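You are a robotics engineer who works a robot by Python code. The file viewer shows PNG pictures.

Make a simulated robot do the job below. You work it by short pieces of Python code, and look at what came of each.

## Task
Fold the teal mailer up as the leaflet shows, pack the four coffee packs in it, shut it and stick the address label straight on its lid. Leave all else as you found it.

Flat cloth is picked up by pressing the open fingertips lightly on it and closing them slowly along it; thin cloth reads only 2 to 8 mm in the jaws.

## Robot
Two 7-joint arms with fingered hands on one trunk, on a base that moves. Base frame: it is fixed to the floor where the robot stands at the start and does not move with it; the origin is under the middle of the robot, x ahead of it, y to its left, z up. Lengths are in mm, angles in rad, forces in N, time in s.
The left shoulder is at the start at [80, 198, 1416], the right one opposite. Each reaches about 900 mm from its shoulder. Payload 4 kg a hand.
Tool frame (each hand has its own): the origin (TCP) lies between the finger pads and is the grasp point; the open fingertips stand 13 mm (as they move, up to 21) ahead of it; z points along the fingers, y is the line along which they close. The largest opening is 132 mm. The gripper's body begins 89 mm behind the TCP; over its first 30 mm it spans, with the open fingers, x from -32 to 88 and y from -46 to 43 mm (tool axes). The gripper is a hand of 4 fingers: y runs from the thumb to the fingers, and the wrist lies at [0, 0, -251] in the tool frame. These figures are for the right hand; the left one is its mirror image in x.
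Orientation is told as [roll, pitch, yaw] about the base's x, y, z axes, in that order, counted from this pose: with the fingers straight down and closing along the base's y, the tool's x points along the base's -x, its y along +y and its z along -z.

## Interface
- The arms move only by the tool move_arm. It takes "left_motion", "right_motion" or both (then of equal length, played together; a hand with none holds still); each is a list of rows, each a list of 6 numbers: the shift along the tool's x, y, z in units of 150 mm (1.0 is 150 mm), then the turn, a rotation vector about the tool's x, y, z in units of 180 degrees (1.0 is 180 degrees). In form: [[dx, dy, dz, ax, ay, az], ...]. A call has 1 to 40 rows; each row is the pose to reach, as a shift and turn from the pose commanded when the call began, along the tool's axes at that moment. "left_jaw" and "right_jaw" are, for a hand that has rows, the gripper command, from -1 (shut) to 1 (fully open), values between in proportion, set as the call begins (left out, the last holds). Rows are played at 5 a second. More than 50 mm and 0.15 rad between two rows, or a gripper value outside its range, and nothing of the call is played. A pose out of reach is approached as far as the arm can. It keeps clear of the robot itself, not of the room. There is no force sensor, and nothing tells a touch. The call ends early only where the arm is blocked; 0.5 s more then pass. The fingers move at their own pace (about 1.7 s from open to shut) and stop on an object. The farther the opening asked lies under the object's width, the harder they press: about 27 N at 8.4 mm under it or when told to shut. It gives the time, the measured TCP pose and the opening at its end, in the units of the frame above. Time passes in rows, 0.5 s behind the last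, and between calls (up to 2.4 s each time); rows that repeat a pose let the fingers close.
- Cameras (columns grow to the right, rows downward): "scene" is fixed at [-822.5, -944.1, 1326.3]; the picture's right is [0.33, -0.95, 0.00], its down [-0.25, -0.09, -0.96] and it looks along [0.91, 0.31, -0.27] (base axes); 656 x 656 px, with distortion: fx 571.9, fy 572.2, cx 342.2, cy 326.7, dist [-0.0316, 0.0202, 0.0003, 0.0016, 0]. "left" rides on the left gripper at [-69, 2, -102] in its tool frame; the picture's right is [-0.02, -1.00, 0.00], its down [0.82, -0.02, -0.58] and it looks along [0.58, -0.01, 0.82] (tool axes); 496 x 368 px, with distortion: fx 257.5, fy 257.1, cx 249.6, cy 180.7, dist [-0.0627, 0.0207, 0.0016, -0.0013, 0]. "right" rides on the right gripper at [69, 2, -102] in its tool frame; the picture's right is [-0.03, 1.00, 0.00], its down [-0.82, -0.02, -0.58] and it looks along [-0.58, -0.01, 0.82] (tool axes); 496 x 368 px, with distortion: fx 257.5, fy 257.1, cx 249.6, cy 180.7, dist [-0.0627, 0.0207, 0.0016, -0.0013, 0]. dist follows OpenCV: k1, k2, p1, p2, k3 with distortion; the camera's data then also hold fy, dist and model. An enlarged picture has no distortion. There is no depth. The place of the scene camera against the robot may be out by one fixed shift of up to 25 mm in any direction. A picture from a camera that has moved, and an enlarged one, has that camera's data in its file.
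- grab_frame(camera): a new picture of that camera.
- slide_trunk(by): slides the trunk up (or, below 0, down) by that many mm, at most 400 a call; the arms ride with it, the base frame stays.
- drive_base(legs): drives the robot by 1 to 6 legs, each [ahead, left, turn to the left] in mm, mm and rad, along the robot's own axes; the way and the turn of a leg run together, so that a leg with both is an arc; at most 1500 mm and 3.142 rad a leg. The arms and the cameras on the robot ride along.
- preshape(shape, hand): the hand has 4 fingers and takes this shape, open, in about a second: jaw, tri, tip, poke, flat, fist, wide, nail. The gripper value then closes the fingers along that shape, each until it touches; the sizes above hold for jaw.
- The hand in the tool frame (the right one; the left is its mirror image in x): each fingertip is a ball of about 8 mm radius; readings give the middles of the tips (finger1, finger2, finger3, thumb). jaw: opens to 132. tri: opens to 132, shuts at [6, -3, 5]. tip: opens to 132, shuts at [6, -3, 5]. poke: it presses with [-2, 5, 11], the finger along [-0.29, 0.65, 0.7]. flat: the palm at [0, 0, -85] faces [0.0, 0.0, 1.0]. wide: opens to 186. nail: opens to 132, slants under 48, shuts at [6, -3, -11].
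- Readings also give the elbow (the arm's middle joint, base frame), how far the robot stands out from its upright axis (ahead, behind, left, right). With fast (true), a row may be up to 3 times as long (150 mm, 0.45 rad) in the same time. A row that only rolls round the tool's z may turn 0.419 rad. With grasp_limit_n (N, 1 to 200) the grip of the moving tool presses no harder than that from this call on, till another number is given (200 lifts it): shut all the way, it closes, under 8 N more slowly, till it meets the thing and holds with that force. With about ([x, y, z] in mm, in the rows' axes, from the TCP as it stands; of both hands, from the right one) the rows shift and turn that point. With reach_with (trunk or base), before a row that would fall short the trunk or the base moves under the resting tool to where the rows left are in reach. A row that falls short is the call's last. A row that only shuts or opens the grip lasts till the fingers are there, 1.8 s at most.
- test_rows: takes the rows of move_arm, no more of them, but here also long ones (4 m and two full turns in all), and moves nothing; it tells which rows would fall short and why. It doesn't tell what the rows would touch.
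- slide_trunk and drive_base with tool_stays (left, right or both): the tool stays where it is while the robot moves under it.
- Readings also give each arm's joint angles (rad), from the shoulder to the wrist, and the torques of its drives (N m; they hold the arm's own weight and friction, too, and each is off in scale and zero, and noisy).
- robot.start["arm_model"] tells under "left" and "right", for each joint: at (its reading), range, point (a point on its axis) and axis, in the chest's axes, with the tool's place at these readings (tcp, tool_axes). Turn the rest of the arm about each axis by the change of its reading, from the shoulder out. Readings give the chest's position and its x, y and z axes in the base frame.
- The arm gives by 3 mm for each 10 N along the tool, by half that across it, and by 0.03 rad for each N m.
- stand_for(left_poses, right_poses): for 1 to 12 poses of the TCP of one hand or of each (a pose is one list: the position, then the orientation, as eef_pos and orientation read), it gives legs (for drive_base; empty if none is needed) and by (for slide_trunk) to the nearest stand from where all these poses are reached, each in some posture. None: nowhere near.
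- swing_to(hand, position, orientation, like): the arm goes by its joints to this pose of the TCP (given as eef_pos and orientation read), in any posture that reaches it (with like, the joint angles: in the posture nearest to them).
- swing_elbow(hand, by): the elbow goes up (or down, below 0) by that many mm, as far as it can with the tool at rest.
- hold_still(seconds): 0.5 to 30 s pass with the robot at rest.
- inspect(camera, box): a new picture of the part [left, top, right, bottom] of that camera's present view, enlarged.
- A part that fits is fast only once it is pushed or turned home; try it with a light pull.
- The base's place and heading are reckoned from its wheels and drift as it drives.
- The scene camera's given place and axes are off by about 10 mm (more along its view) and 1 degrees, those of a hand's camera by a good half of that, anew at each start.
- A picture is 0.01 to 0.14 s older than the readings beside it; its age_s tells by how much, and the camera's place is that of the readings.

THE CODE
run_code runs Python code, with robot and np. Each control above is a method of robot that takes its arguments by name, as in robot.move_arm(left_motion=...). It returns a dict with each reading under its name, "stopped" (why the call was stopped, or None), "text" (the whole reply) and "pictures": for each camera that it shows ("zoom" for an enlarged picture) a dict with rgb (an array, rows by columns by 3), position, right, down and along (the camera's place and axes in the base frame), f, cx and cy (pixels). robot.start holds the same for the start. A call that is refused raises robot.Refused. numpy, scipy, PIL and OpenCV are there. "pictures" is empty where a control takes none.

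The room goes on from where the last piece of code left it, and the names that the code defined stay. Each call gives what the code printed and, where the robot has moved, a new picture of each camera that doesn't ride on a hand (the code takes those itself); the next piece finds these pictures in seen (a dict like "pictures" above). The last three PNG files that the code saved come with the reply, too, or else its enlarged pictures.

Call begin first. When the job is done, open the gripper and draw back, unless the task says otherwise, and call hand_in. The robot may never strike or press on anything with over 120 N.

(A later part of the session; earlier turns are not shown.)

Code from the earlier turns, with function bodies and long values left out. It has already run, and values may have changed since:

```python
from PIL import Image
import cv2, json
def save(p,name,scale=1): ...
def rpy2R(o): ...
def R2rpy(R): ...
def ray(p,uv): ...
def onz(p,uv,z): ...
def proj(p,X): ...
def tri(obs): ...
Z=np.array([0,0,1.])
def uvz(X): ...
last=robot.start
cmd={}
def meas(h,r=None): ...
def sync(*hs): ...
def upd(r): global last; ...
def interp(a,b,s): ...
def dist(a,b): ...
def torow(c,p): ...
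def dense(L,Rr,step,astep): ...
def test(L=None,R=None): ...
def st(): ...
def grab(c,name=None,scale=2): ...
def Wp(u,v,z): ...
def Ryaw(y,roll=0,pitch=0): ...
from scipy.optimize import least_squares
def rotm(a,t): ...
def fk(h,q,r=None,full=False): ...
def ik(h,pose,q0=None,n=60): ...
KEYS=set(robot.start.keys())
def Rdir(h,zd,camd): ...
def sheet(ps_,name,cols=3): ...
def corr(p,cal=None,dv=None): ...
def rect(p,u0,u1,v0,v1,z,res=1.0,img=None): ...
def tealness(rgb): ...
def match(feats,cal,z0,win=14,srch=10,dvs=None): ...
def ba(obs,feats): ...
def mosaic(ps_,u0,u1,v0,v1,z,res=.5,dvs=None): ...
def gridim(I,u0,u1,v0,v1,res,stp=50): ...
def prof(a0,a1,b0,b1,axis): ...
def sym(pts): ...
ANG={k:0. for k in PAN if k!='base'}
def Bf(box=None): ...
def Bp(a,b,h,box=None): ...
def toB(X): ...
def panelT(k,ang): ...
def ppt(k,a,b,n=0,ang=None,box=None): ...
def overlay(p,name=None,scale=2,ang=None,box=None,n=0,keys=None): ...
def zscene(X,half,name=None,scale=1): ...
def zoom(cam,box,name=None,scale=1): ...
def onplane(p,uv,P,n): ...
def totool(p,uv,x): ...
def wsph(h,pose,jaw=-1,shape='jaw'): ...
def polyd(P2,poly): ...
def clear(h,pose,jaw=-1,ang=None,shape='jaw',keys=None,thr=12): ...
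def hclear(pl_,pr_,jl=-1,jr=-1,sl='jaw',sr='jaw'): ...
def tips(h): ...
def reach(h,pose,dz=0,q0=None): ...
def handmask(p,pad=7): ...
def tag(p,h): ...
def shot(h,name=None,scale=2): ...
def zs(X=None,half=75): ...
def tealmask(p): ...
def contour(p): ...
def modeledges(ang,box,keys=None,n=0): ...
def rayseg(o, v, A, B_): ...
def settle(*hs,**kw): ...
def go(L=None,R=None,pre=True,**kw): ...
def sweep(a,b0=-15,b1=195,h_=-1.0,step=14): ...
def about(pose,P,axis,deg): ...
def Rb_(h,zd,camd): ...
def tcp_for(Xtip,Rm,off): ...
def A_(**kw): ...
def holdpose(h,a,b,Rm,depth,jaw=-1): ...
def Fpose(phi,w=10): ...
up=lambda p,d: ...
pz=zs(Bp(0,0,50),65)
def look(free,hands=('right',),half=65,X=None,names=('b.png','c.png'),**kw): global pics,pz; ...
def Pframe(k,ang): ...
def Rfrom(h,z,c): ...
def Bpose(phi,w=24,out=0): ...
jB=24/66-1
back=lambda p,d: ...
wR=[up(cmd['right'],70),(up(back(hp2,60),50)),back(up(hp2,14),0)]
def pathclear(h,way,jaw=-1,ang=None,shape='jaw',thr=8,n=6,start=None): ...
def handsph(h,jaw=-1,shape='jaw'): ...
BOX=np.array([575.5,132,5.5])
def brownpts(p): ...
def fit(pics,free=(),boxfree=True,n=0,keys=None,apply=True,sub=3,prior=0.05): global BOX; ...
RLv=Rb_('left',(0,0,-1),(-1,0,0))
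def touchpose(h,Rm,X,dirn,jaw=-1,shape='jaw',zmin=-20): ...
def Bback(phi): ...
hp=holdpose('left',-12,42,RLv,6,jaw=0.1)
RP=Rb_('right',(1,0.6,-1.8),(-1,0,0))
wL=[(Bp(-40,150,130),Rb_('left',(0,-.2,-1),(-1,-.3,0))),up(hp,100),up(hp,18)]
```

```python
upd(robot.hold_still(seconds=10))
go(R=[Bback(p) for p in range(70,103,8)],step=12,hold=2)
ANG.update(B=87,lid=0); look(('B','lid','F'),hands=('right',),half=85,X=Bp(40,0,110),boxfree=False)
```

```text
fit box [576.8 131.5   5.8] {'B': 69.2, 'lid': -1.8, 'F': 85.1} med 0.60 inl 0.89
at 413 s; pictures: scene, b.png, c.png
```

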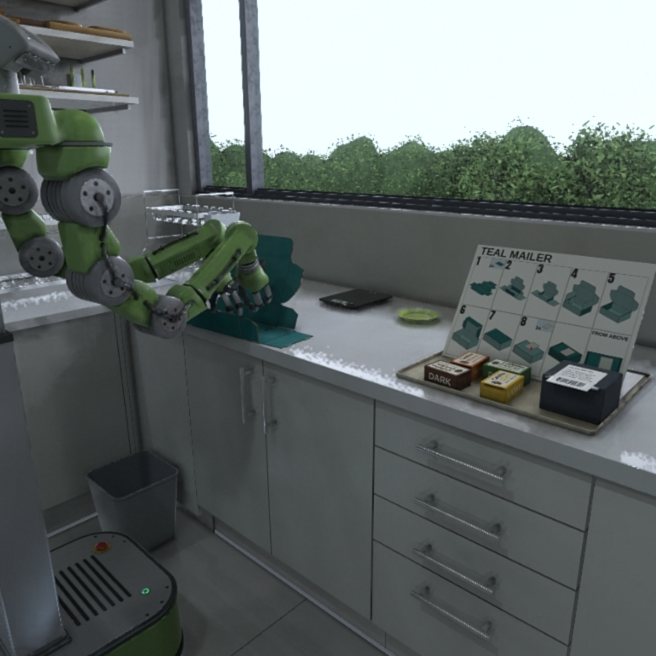

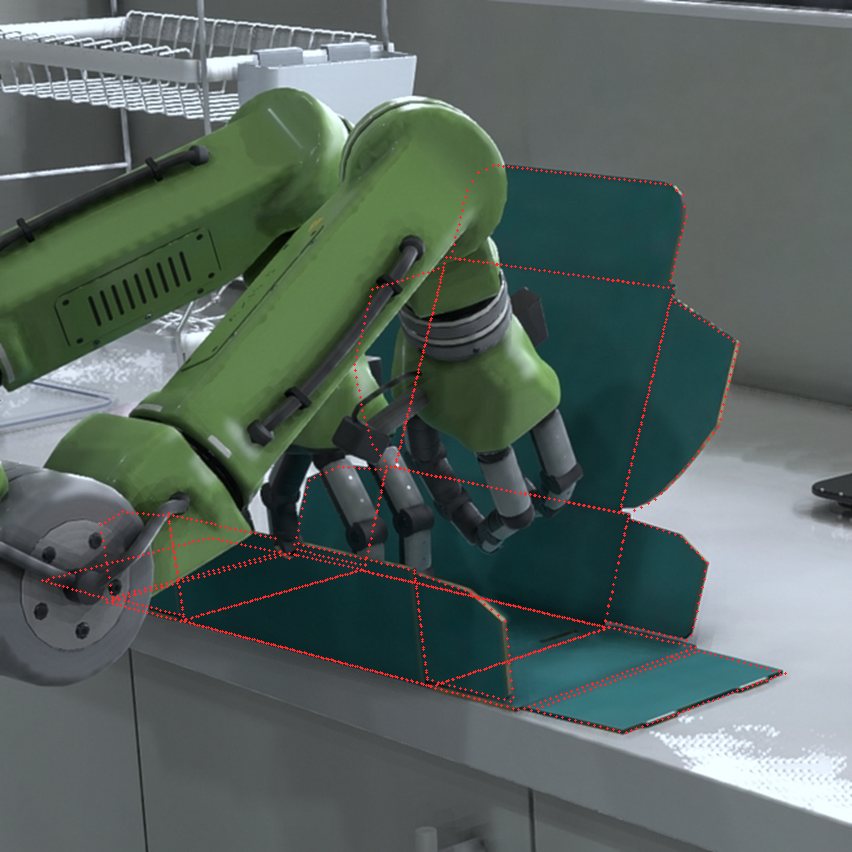

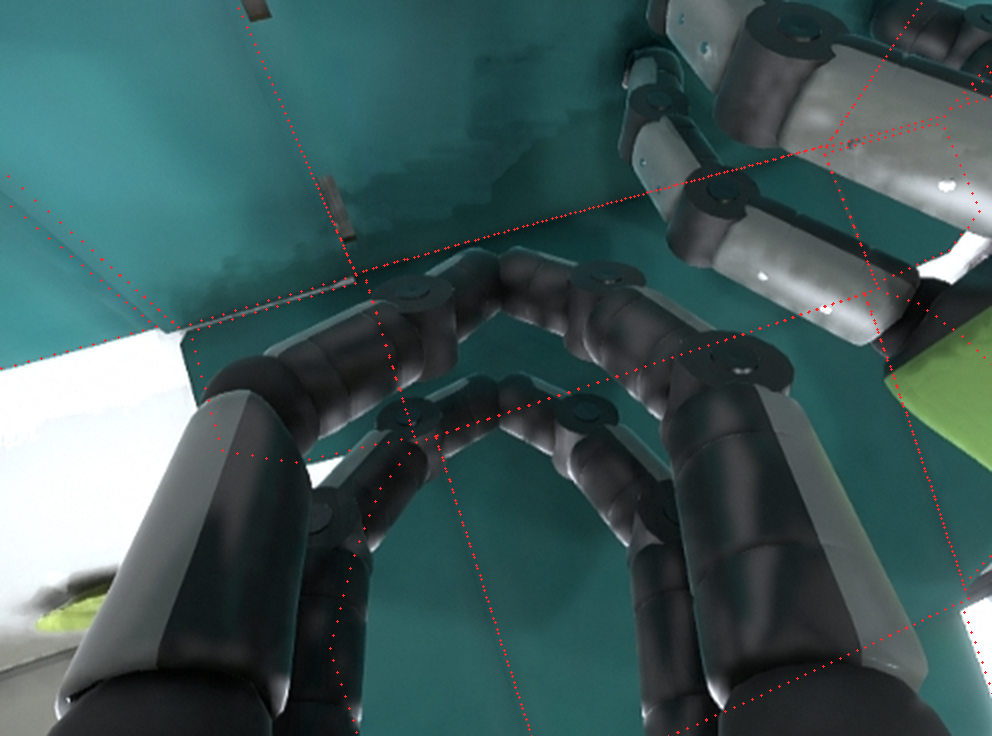

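```python
go(R=(Bp(-50,-150,130),RP))
go(L=[up(hp,20),up(hp,100)],step=25); sync()
Rh=Rb_('right',(np.cos(np.radians(56)),0,-np.sin(np.radians(56))),(-1,0,-1)); hp2=holdpose('right',5,-12,Rh,6,jaw=0.1)
wL=[(Bp(10,215,135),Rb_('left',(0,-.5,-1),(0,-1,0))),Bpose(64,out=100)]; pathclear('left',wL+[Bpose(64)],jB)
go(L=wL,lj=-0.45)
wR=[up(back(hp2,60),50),up(hp2,18)]; pathclear('right',wR,.1)
go(R=wR,rj=0.1); settle('right'); go(R=hp2,step=5,hold=1)
go(L=Bpose(64),step=15,lj=jB)
go(L=[Bpose(p) for p in range(68,109,4)]+[Bpose(111)],step=8)
ANG.update(B=110,lid=2); look(('B','lid'),hands=(),half=85,X=Bp(40,0,110),boxfree=False); st()
```

```text
seg 2 {'dL': 6.2, 'lid': 6.2}
Traceback (most recent call last):
  File "code55", line 6, in <module>
    go(L=wL,lj=-0.45)
    ~~^^^^^^^^^^^^^^^
  File "code29", line 9, in go
    if 'every row is in reach' not in t: raise RuntimeError('PRETEST '+' | '.join(l for l in t.split('\n') if 'fingertips' not in l))
                                         ^^^^^^^^^^^^^^^^^^^^^^^^^^^^^^^^^^^^^^^^^^^^^^^^^^^^^^^^^^^^^^^^^^^^^^^^^^^^^^^^^^^^^^^^^^^^
RuntimeError: PRETEST left hand would fall short: row 2 (row 2: the arm is stretched; short by 8.0 mm and 0.07 rad; the last pose is in reach with the trunk moved by -50.0 mm; with reach_with the robot looks for a place from which the rows are in reach)
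at 416 s; pictures: scene
```

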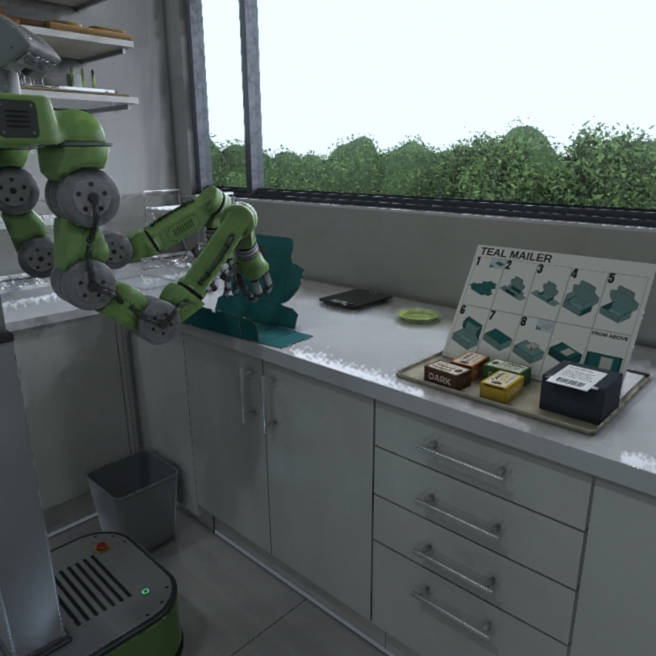

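```python
go(L=wL[:1],lj=-0.45)
upd(robot.slide_trunk(by=1235-last['chest position'][2],tool_stays='both')); sync()
go(L=Bpose(64,out=90))
wR=[up(back(hp2,60),50),up(hp2,18)]; pathclear('right',wR,.1)
go(R=wR,rj=0.1); settle('right'); go(R=hp2,step=5,hold=1)
go(L=Bpose(64),step=15,lj=jB)
go(L=[Bpose(p) for p in range(68,109,4)]+[Bpose(111)],step=8)
ANG.update(B=110,lid=2); look(('B','lid'),hands=(),half=85,X=Bp(40,0,110),boxfree=False); st()
```

```text
fit box [576.8 131.5   5.8] {'B': 110.5, 'lid': -0.7} med 0.71 inl 0.85
left uvz [601.4 226.6 920.5] err [ 1.   2.6 -1.3] aerr 0.008 grip 24.6 q [0.31, 0.07, 0.7, 0.97, 2.0, -1.95, 0.43]
right uvz [594.6 122.8 878.4] err [-0.5  1.5  9.5] aerr 0.008 grip 72.7 q [-0.45, 0.05, 0.62, 1.5, 2.33, 1.95, 1.21]
t 434.3 base [49.9, 120.2, -0.411] chest [53.5, 120.5, 1217.9]
at 434 s; pictures: scene, b.png
```

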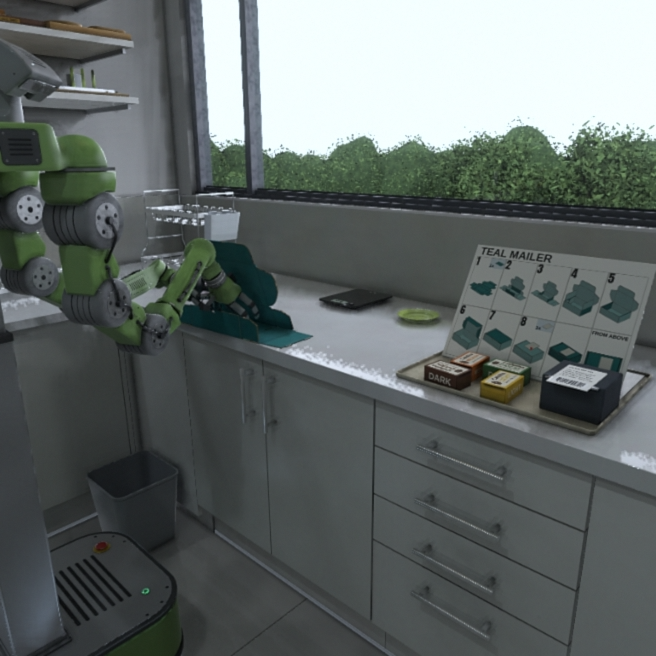

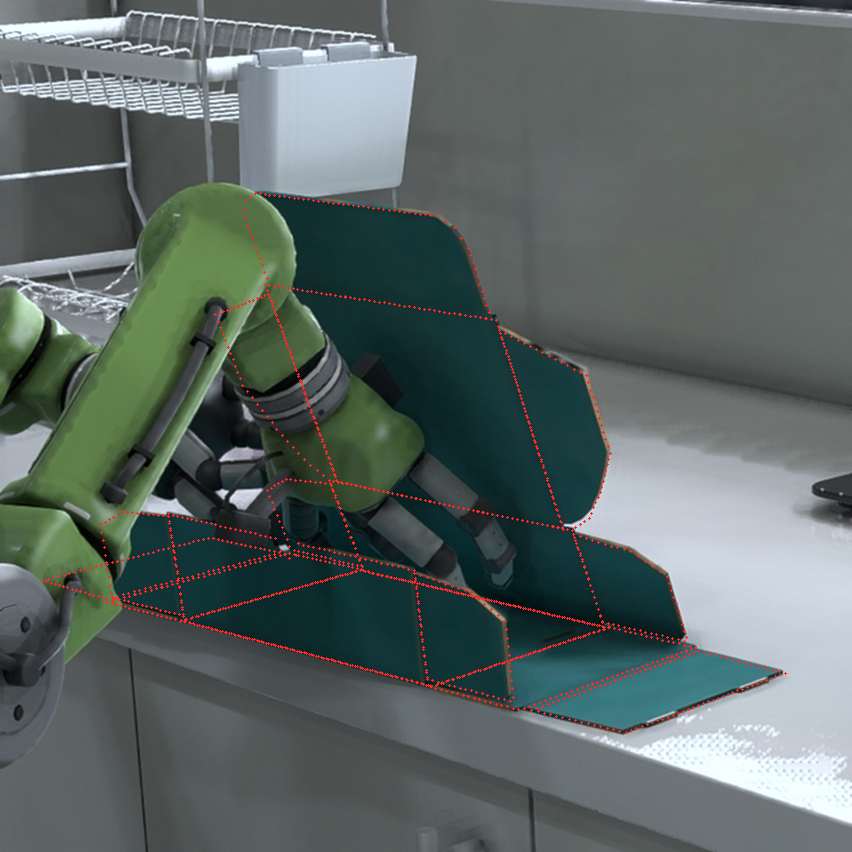

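```python
upd(robot.hold_still(seconds=15))
go(L=[Bpose(p) for p in range(106,81,-6)],step=10,lj=-0.4,hold=2)
p=cmd['left']; go(L=[(p[0]+Bf()[1][:,1]*105+Z*15,p[1])],step=20)
go(R=[up(hp2,12),up(back(hp2,60),50)],step=20); sync()
def Eh(s,el=27): 
    h='left' if s>0 else 'right'; e=np.radians(el); return Rb_(h,(0,-s*np.cos(e),-np.sin(e)),(0,0,1))
ANG.update(B=88,lid=0); look(('B','lid','F'),hands=('left','right'),half=85,X=Bp(40,0,110)); st()
for s,h in ((1,'left'),(-1,'right')):
    for el in (27,40):
        for q0 in (None,[0.3,0.1,.7,1,2,-2,.4],[0.3,0.1,.7,1,-2,2,-.4],[0.3,0.1,.7,1,1,2,-.4],[0.3,0.1,.7,1,-1,-2,.4]):
            q,e,a=ik(h,(Bp(0,s*150,32),Eh(s,el)),q0); print(h,el,np.round(q,2).tolist(),round(e),round(a,2))
```

```text
fit box [578.  137.3   5.5] {'B': 78.9, 'lid': 5.3, 'F': 85.5} med 0.97 inl 0.75
left uvz [632.3 332.3 949.9] err [0. 0. 0.] aerr 0.000 grip 39.1 q [0.47, 0.52, 0.64, 0.47, 2.17, -2.35, 1.0]
right uvz [562.6 120.2 969.9] err [0. 0. 0.] aerr 0.000 grip 72.4 q [-0.49, 0.0, 0.9, 1.52, 2.05, 2.35, 0.95]
t 454.9 base [49.9, 120.2, -0.411] chest [55.5, 119.5, 1218.6]
left 27 [0.39, 0.15, 0.84, 0.74, 2.04, -2.42, 0.93] 0 0.0
left 27 [0.39, 0.16, 0.79, 0.79, 2.06, -2.43, 0.95] 0 0.0
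left 27 [0.39, 0.09, 1.32, 0.06, -2.83, 2.19, 2.15] 4 0.02
left 27 [0.45, 1.5, -0.42, 0.06, 2.83, 2.73, 1.39] 73 0.4
left 27 [0.39, 0.09, 1.22, 0.22, 1.9, -2.27, 0.66] 0 0.0
left 40 [0.33, 0.1, 0.93, 0.81, 1.88, -2.47, 1.04] 0 0.0
left 40 [0.33, 0.12, 0.89, 0.85, 1.89, -2.49, 1.06] 0 0.0
left 40 [0.34, -0.08, 1.54, 0.06, -2.83, 1.99, 2.31] 18 0.14
left 40 [0.34, 1.61, -0.42, 0.06, 2.83, 2.46, 1.76] 67 0.42
left 40 [0.33, 0.03, 1.32, 0.34, 1.7, -2.28, 0.77] 0 0.0
right 27 [0.26, 1.03, -0.42, 1.12, 2.83, 2.83, 1.79] 97 0.28
right 27 [0.29, 0.55, 0.54, 0.49, 2.06, -2.5, 0.8] 0 0.0
right 27 [0.28, 0.48, 0.86, 0.06, -2.83, 2.22, 2.03] 16 0.1
right 27 [0.28, 0.73, 0.23, 0.71, 2.83, 2.83, 1.72] 18 0.16
right 27 [0.29, 0.56, 0.75, 0.16, 1.94, -2.39, 0.61] 0 0.0
right 40 [0.24, 0.81, -0.21, 1.29, 2.83, 2.8, 1.93] 3 0.01
right 40 [0.24, 0.45, 0.68, 0.6, 1.89, -2.53, 0.91] 0 0.0
right 40 [0.25, 0.29, 1.13, 0.06, -2.83, 2.04, 2.18] 28 0.21
right 40 [0.24, 0.81, -0.21, 1.29, 2.83, 2.8, 1.93] 3 0.01
right 40 [0.24, 0.43, 0.95, 0.22, 1.73, -2.36, 0.68] 0 0.0
at 455 s; pictures: scene, b.png, c.png
```

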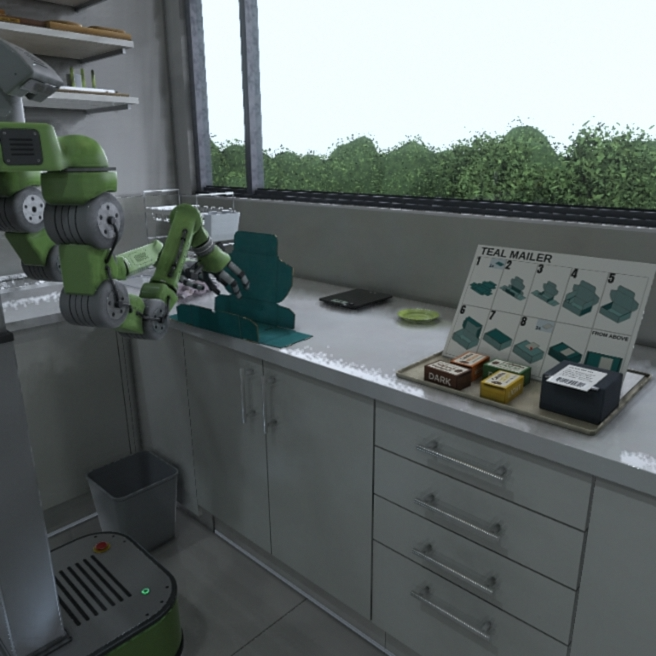

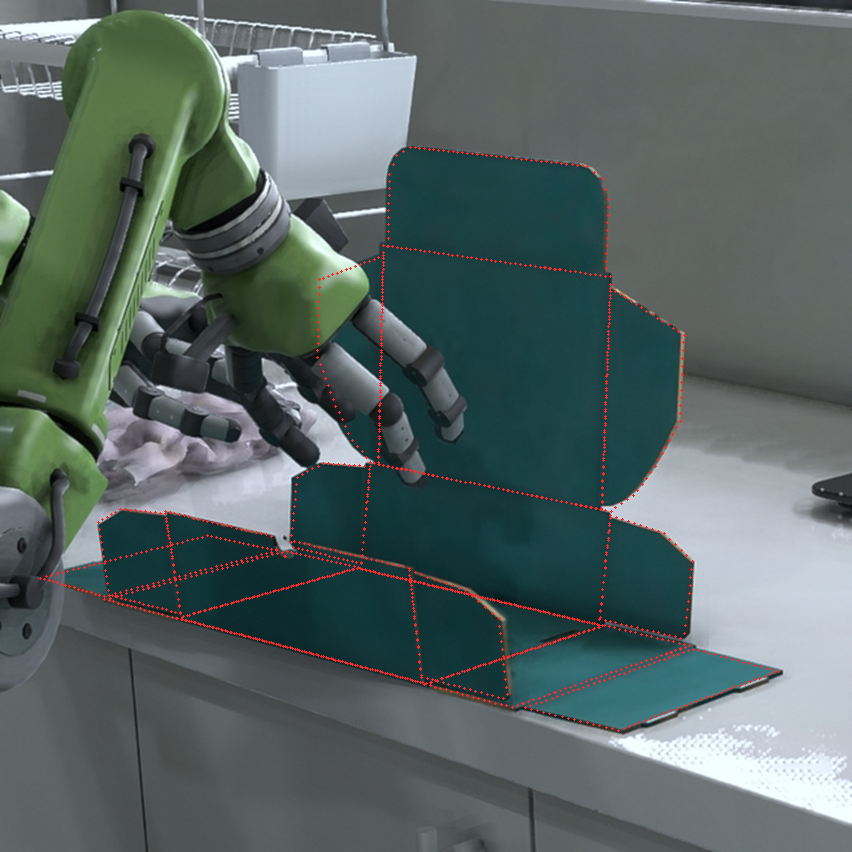

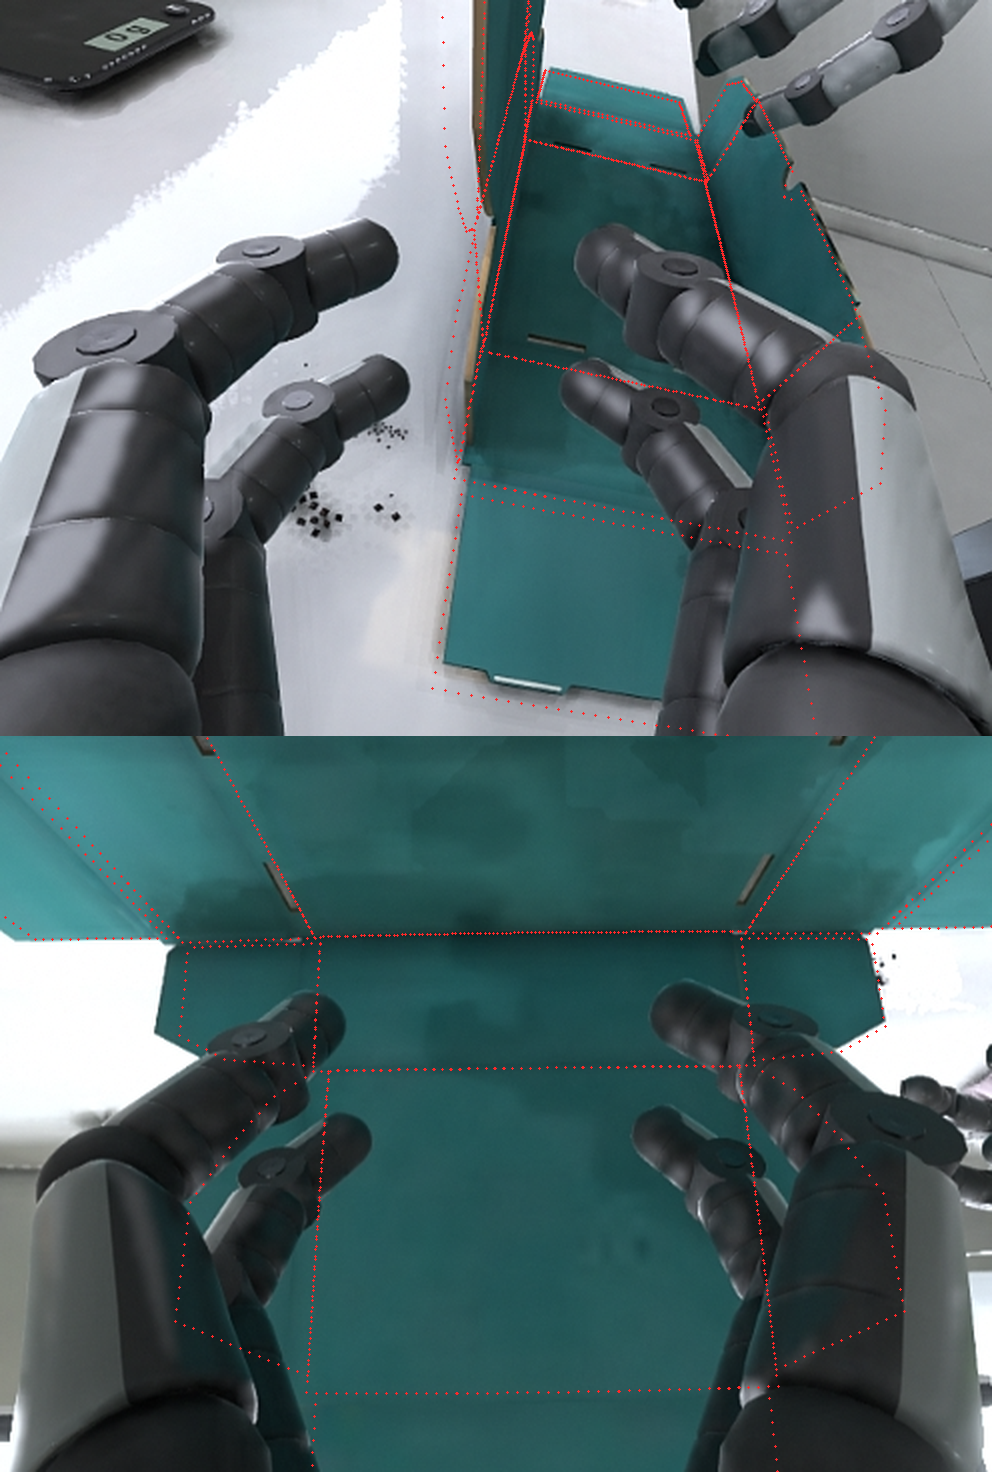

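```python
for P_ in ([pz],[pics[0]],[pics[1]],[pz]+pics):
    BOX=np.array([576.8,131.5,5.8]); ANG.update(B=85,lid=0,F=86); fit(P_,free=('B','lid','F'),boxfree=False,apply=False); fit(P_,free=('B','F'),boxfree=True,apply=False)
Image.fromarray(np.vstack([overlay(p) for p in pics])).save('c.png')
```

```text
fit box [576.8 131.5   5.8] {'B': 84.6, 'lid': -1.2, 'F': 84.9} med 0.50 inl 0.99
fit box [575.8 132.4   5.8] {'B': 83.2, 'F': 86.1} med 0.46 inl 0.99
fit box [576.8 131.5   5.8] {'B': 82.7, 'lid': -5.9, 'F': 86.0} med 1.25 inl 0.71
fit box [577.2 129.9   5.6] {'B': 83.7, 'F': 85.4} med 0.79 inl 0.85
fit box [576.8 131.5   5.8] {'B': 86.8, 'lid': 0.0, 'F': 86.0} med 0.64 inl 0.92
fit box [577.7 130.8   5.5] {'B': 88.0, 'F': 86.0} med 0.26 inl 0.93
fit box [576.8 131.5   5.8] {'B': 82.7, 'lid': -5.2, 'F': 85.3} med 0.95 inl 0.71
fit box [573.8 138.9   6.3] {'B': 79.5, 'F': 89.0} med 0.91 inl 0.72
at 455 s; pictures: c.png
```

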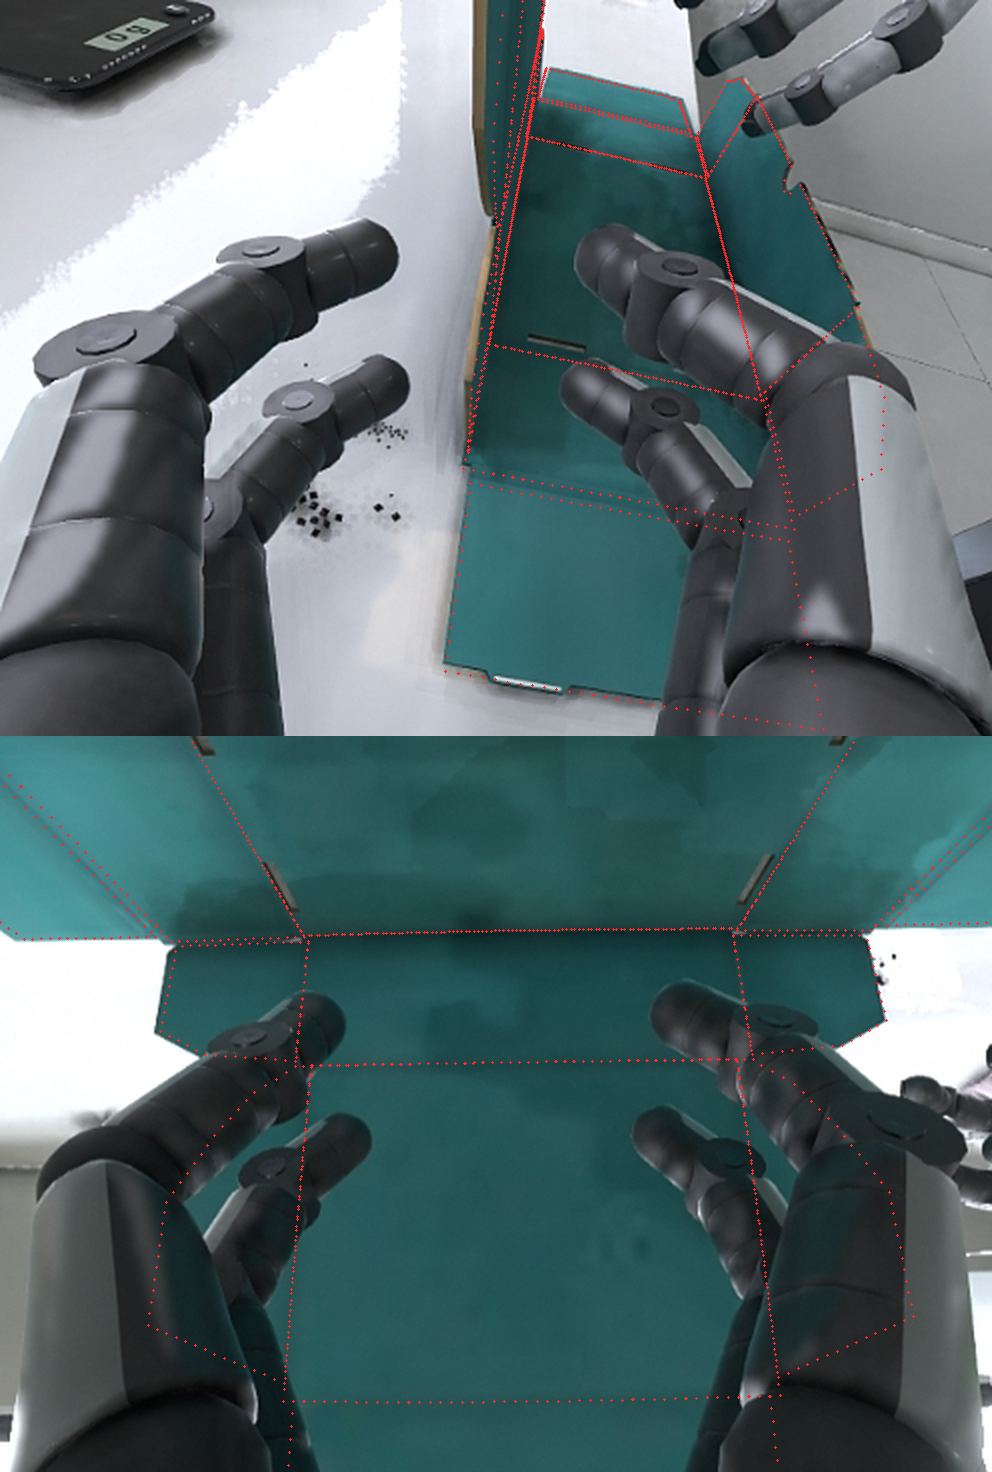

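```python
ANG.update(B=84,lid=-1,F=85.5)
look(('B','F'),hands=(),half=85,X=Bp(40,0,110),boxfree=False,names=None); pa=pz
upd(robot.hold_still(seconds=30))
look(('B','F'),hands=(),half=85,X=Bp(40,0,110),boxfree=False,names=None)
d=np.abs(pa['rgb'].astype(int)-pz['rgb'].astype(int)).max(-1); Image.fromarray((d*4).clip(0,255).astype(np.uint8)).save('a.png')
```

```text
fit box [576.8 131.5   5.8] {'B': 84.5, 'F': 84.9} med 0.50 inl 0.99
fit box [576.8 131.5   5.8] {'B': 84.5, 'F': 84.9} med 0.50 inl 0.99
at 485 s; pictures: scene, a.png
```

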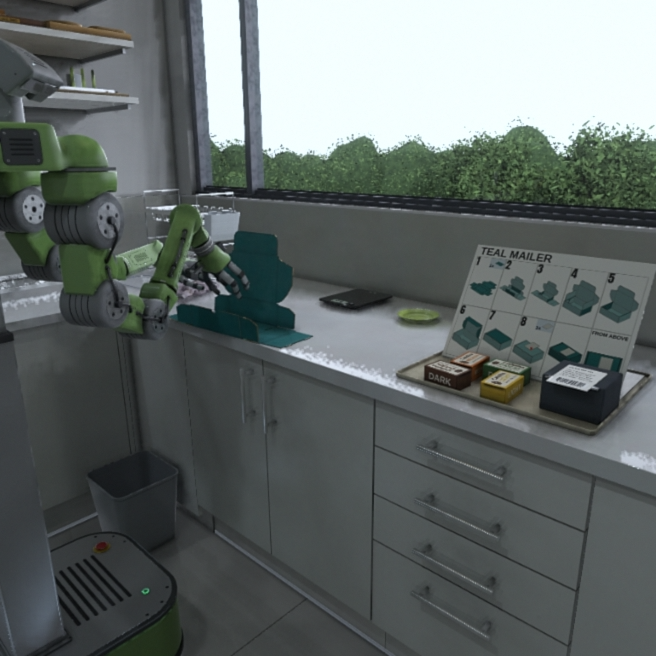

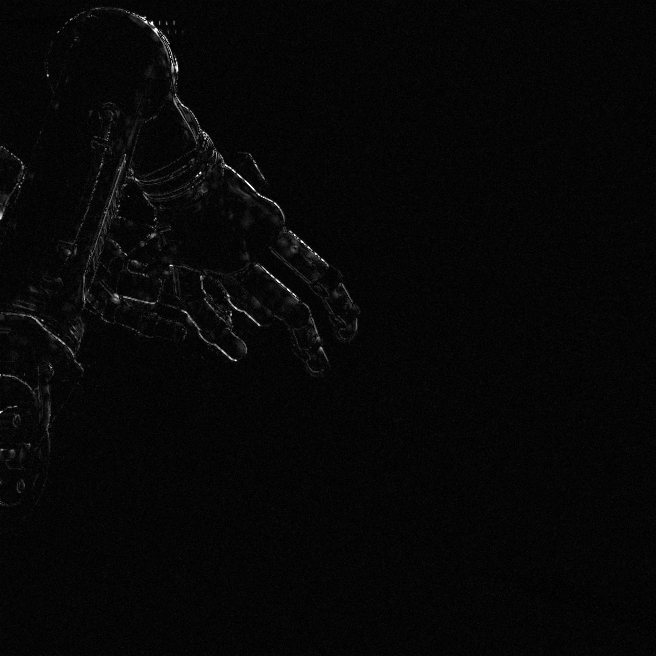

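```python
hp2=holdpose('right',6,-12,Rh,6,jaw=0.1)
go(R=up(hp2,18),step=20); settle('right'); go(R=hp2,step=5,hold=1)
go(L=Bpose(81),step=15,lj=jB)
go(L=[Bpose(p) for p in range(86,111,4)]+[Bpose(114)],step=8)
ANG.update(B=113,lid=0); look(('B',),hands=(),half=85,X=Bp(40,0,110),boxfree=False,names=None)
upd(robot.hold_still(seconds=15))
go(L=[Bpose(p) for p in range(110,83,-5)],step=10,lj=-0.4,hold=2)
p=cmd['left']; go(L=[(p[0]+Bf()[1][:,1]*105+Z*15,p[1])],step=20)
go(R=[up(hp2,12),up(back(hp2,60),50)],step=20); sync()
ANG.update(B=88,lid=0); look(('B','F'),hands=(),half=85,X=Bp(40,0,110),boxfree=False)
```

```text
fit box [576.8 131.5   5.8] {'B': 114.6} med 0.70 inl 0.82
fit box [576.8 131.5   5.8] {'B': 89.7, 'F': 84.8} med 0.54 inl 0.96
at 513 s; pictures: scene, b.png
```

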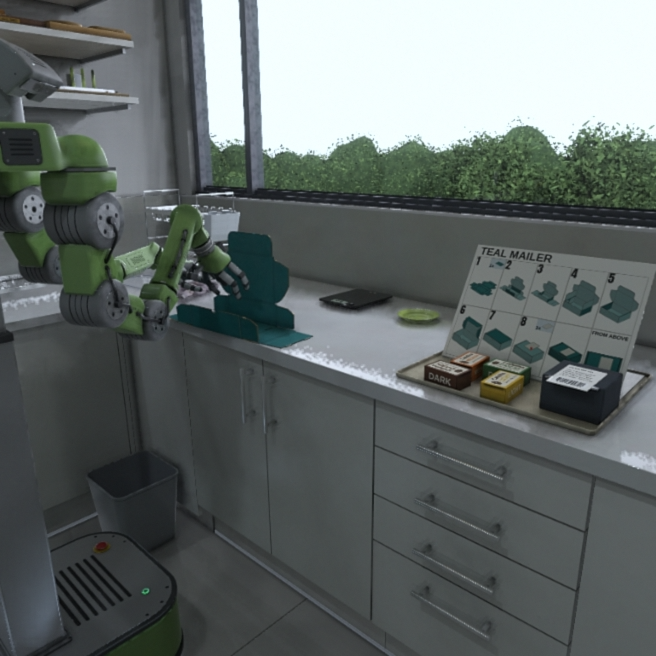

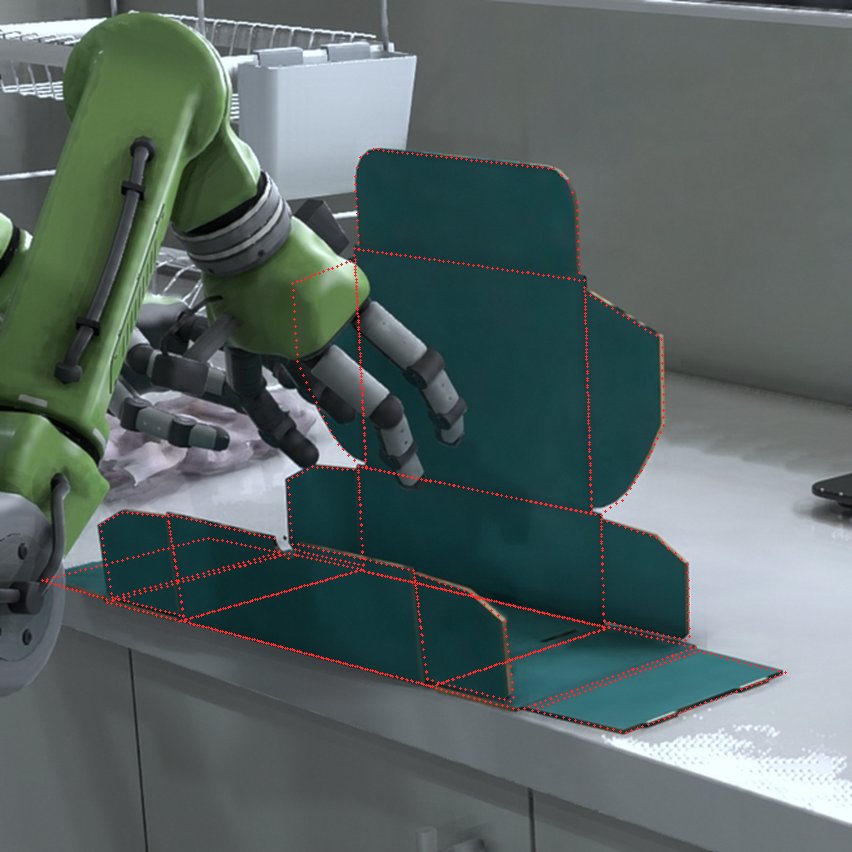

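```python
RLv=Rb_('left',(0,0,-1),(-1,0,0)); hp=holdpose('left',6,28,RLv,6,jaw=0.3)
RP=Rb_('right',(1,0.15,-0.9),(0,0,1))
def Fpush(phi,RP): 
    ang=A_(F=phi); return touchpose('right',RP,ppt('F',-124,-48,-1.5,ang),Pframe('F',ang)[:,2])
for cd in ((0,0,1),(0,-1,0),(-1,0,0)):
    RP=Rb_('right',(1,0.1,-0.9),cd); print(cd,hclear(hp,Fpush(115,RP),.3,-1),clear('right',Fpush(115,RP),-1,A_(F=115)),clear('right',Fpush(85,RP),-1,A_(F=85)),test(R=[(Bp(-120,-60,130),RP),Fpush(70,RP),Fpush(115,RP)]).split('\n')[0])
print(clear('left',hp,.3,A_(F=115),thr=20))
```

```text
(0, 0, 1) 28.5 {'F': -0.0} {'F': -0.0} right hand would fall short: row 1, 2, 3 (row 1: joint 4, 7 at its end (1 is at the shoulder); short by 30.0 mm and 0.82 rad; another posture of the arm reaches the last pose; with reach_with the robot looks for a place from which the rows are in reach)
(0, -1, 0) 12.5 {'F': -0.0} {'F': 0.0} every row is in reach
(-1, 0, 0) 23.3 {'F': -0.0} {'F': -0.1} every row is in reach
{'base': -6.0, 'F': 18.3, 'lid': 13.6, 'tuck': 17.2, 'SL': 19.8, 'counter': -3.0}
at 513 s; pictures: scene
```

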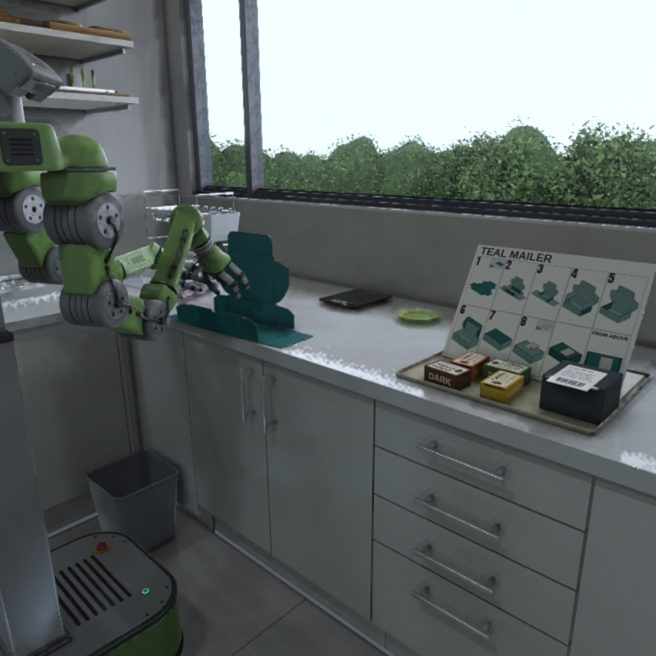

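```python
RP=Rb_('right',(1,0.1,-0.9),(-1,0,0))
go(R=[(Bp(-120,-60,130),RP)],rj=-1)
upd(robot.slide_trunk(by=50,tool_stays='both')); sync()
wL=[(Bp(-10,215,135),Rb_('left',(0,-.5,-1),(0,-1,0))),(Bp(-40,130,130),Rb_('left',(0,-.2,-1),(-1,-.3,0))),(Bp(-10,28,110),RLv),up(hp,18)]; pathclear('left',wL,.3)
go(R=Fpush(65,RP)); go(L=wL,lj=0.3); settle('left','right'); go(L=hp,step=5,hold=1)
go(R=[Fpush(p,RP) for p in range(80,116,5)],step=6)
ANG.update(F=114); look(('F',),hands=('left',),half=65,boxfree=True); st()
```

```text
fit box [577.5 133.    5.3] {'F': 113.2} med 0.94 inl 0.85
left uvz [578.4 161.4 866.4] err [-1.5  1.4  6.7] aerr 0.006 grip 85.6 q [-0.31, 0.26, 0.97, 0.6, 0.84, -2.3, -0.31]
right uvz [506.1  84.7 896.8] err [-1.5  1.4  3.3] aerr 0.003 grip 0.0 q [-0.46, -0.38, 0.47, 2.01, 2.51, 1.52, 1.5]
t 527.9 base [49.9, 120.2, -0.413] chest [52.0, 119.0, 1260.6]
at 528 s; pictures: scene, b.png, c.png
```

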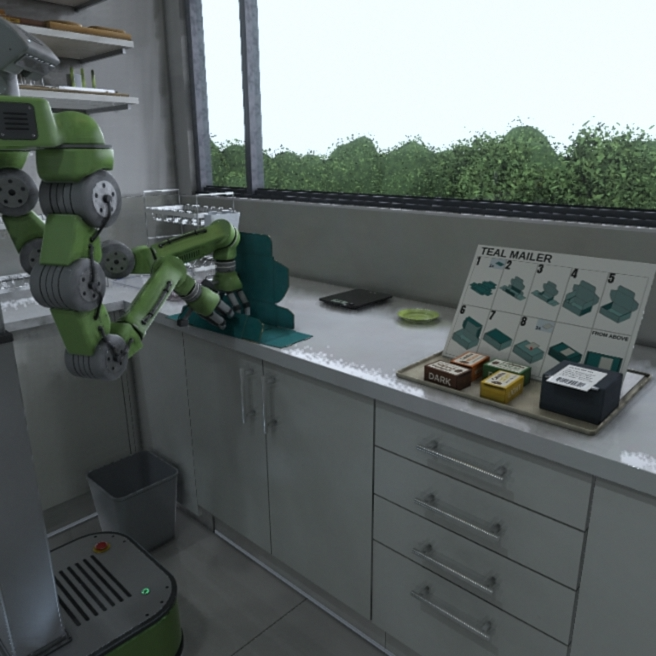

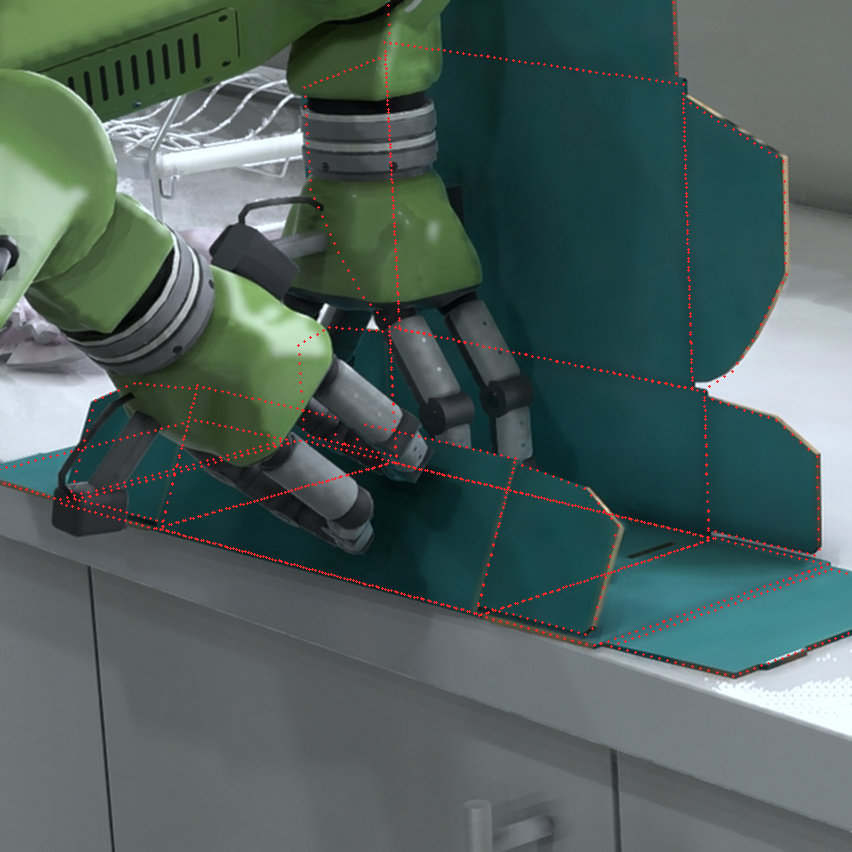

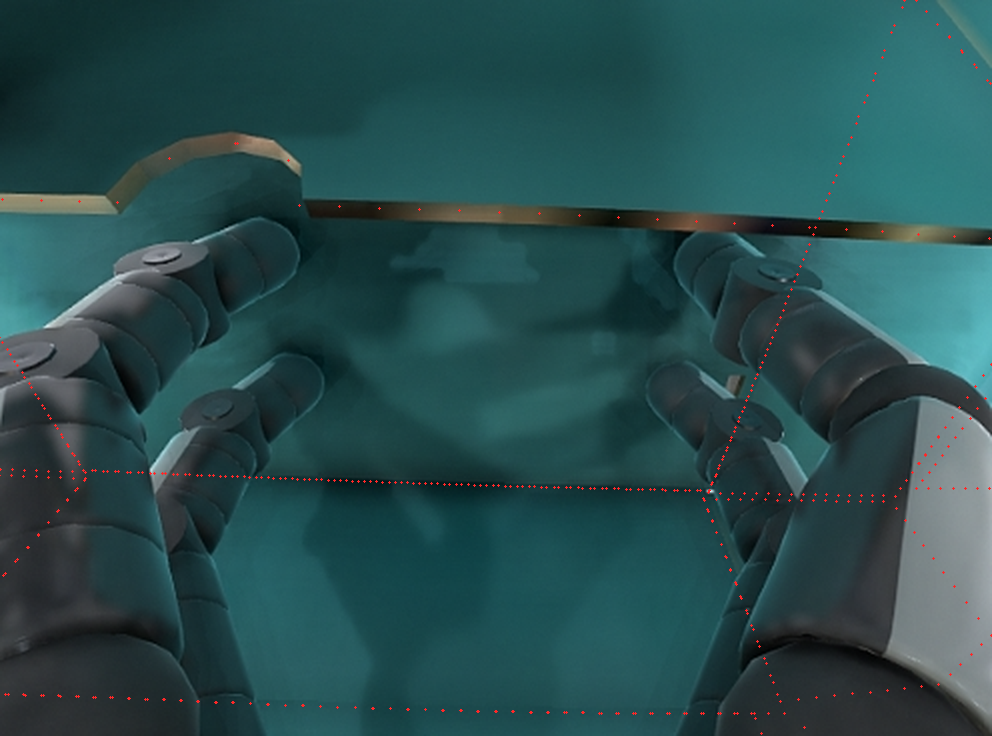

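```python
go(R=Fpush(116.5,RP)); upd(robot.hold_still(seconds=18))
go(R=[Fpush(p,RP) for p in range(112,64,-6)],step=6)
ANG.update(F=88); look(('F','B'),hands=('left',),half=65,boxfree=False)
go(L=[up(hp,20),(Bp(-10,28,110),RLv),(Bp(-30,200,130),Rb_('left',(0,-.3,-1),(-1,-.5,0)))],step=25)
go(R=[(Bp(-150,-120,100),RP),(Bp(-130,-380,170),Rb_('right',(0.5,0,-1),(-1,0,0)))]); sync(); st()
```

```text
fit box [577.5 133.    5.3] {'F': 92.2, 'B': 89.3} med 0.66 inl 0.92
left uvz [525.9 330.5 983.8] err [0. 0. 0.] aerr 0.000 grip 84.4 q [0.19, -0.12, 1.61, 0.54, 1.52, -2.74, 0.13]
right uvz [ 483.  -253.7 1025. ] err [0. 0. 0.] aerr 0.000 grip 0.0 q [0.58, -0.29, 1.32, 1.36, 2.35, 2.67, -0.05]
t 554.9 base [49.9, 120.2, -0.413] chest [55.0, 118.9, 1266.3]
at 555 s; pictures: scene, b.png, c.png
```

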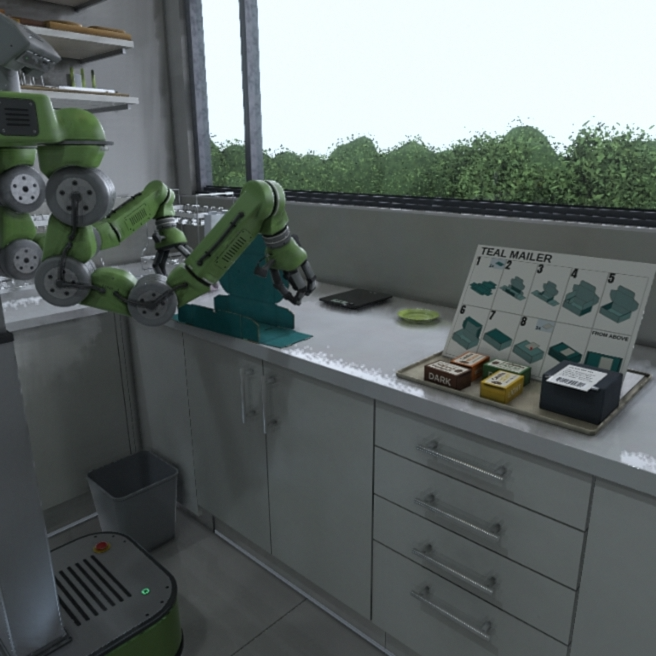

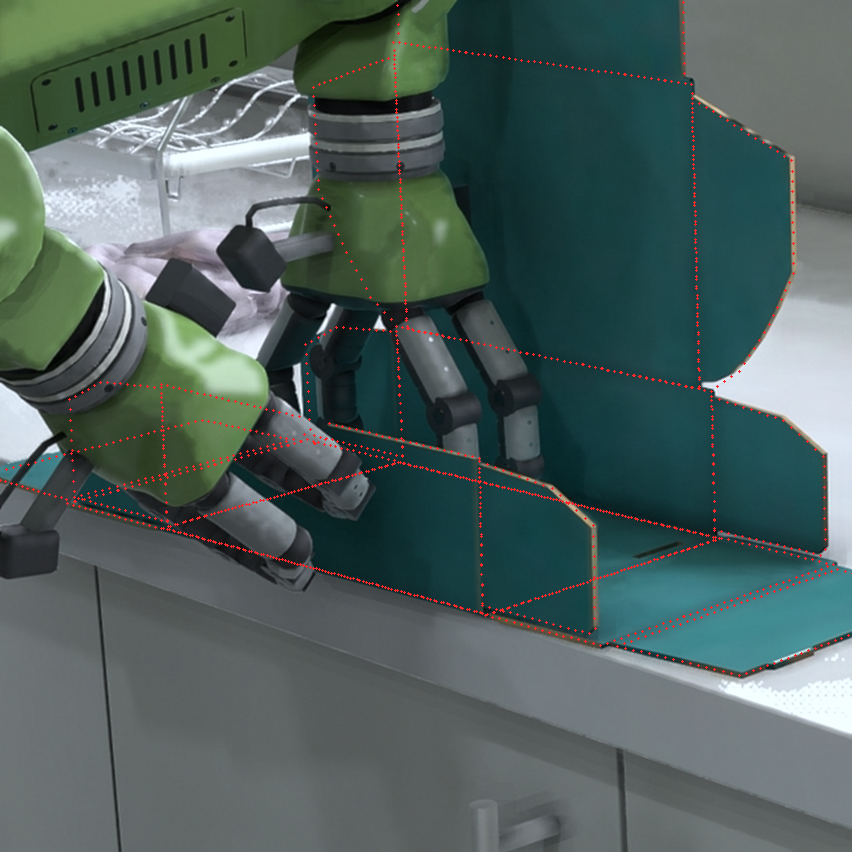

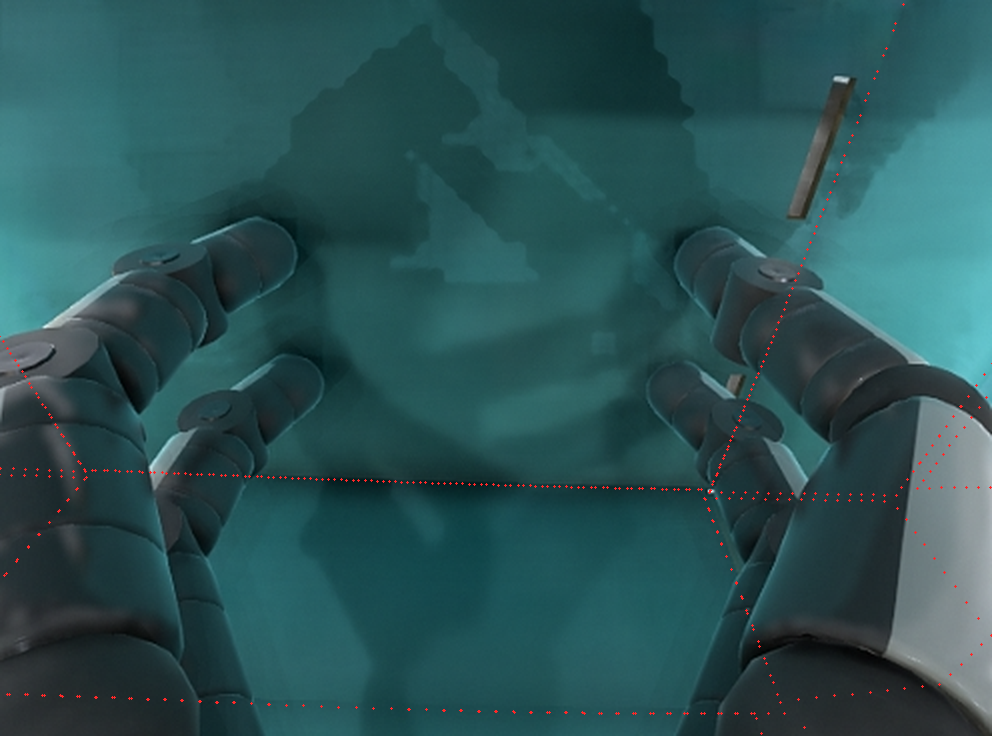

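```python
def swing(h,pose,like=None):
    a=dict(hand=h,position=list(map(float,pose[0])),orientation=list(map(float,R2rpy(pose[1]))))
    if like is not None: a['like']=list(map(float,like))
    r=upd(robot.swing_to(**a)); sync(); return r
tp=(Wp(500,-230,1030),Eh(-1,45)); q,e,a=ik('right',tp,[0.29,0.3,0.7,0.6,2.06,-2.5,0.8]); print(np.round(q,2).tolist(),e,a)
r=swing('right',tp,q); print([l for l in r['text'].split('\n') if l.split(':')[0] not in KEYS]); st()
upd(robot.preshape(shape='wide',hand='right')); upd(robot.preshape(shape='wide',hand='left')); sync()
print(last['right_fingertips'],last['left_fingertips'])
```

```text
[0.63, 0.37, 1.33, 0.06, 1.99, -2.83, 0.84] 40.74041038676698 0.1568901484923174
Traceback (most recent call last):
  File "code64", line 7, in <module>
    r=swing('right',tp,q); print([l for l in r['text'].split('\n') if l.split(':')[0] not in KEYS]); st()
  File "code64", line 5, in swing
    r=upd(robot.swing_to(**a)); sync(); return r
          ~~~~~~~~~~~~~~^^^^^
Refused: it found no way there; nothing moved
at 555 s; pictures: scene
```

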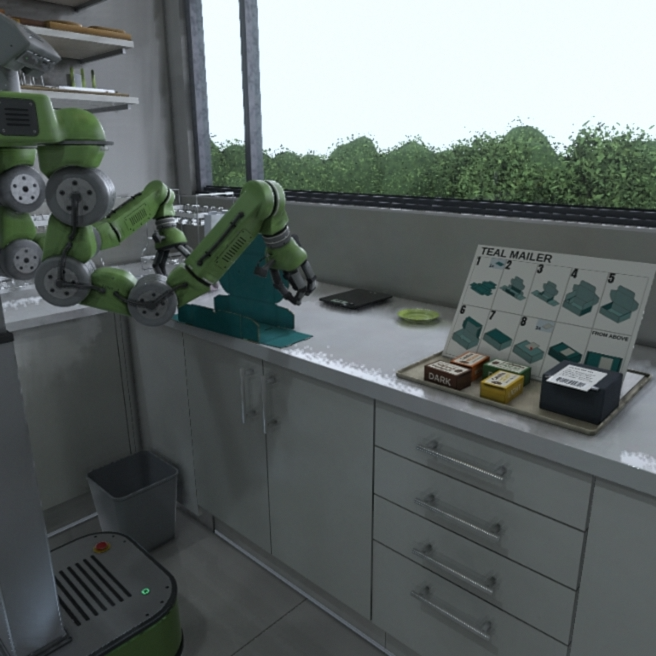

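```python
qs=[0.29,0.3,0.7,0.6,2.06,-2.5,0.8]
cz=last['chest position'][2]
for chest in (1230,1270,1330):
  for s,h in ((1,'left'),(-1,'right')):
    o=[]
    for (b,hh,el) in ((230,60,27),(200,32,27),(150,32,27),(95,32,27),(200,36,38),(95,36,38)):
        q,e,a=ik(h,(Bp(0,s*b,hh)-Z*(chest-cz),Eh(s,el)),qs); o.append((round(e),round(q[5],2).item()))
    print(chest,h,o)
tp=(Wp(470,-200,1010),Rdir('right',(0.5,0.3,-1),(-0.5,1,0))); q,e,a=ik('right',tp,[0.2,-0.1,1.3,0.6,1.5,-2.5,0.5]); print(np.round(q,2).tolist(),e,a)
```

```text
1230 left [(0, -2.66), (0, -2.52), (0, -2.39), (0, -2.24), (0, -2.55), (0, -2.3)]
1230 right [(0, -2.64), (0, -2.54), (0, -2.47), (0, -2.37), (0, -2.57), (0, -2.41)]
1270 left [(0, -2.57), (0, -2.43), (0, -2.31), (0, -2.17), (0, -2.45), (0, -2.21)]
1270 right [(0, -2.48), (0, -2.39), (0, -2.37), (0, -2.29), (0, -2.45), (0, -2.31)]
1330 left [(0, -2.42), (0, -2.29), (0, -2.19), (0, -2.06), (0, -2.29), (0, -2.08)]
1330 right [(20, -2.16), (19, -2.34), (2, -2.1), (0, -2.12), (0, -2.22), (0, -2.15)]
[0.6, -0.52, 1.57, 1.17, 1.53, -2.54, 0.19] 0.009016380350838907 1.6956444982823092e-05
at 555 s; pictures: none, as the robot has not moved
```

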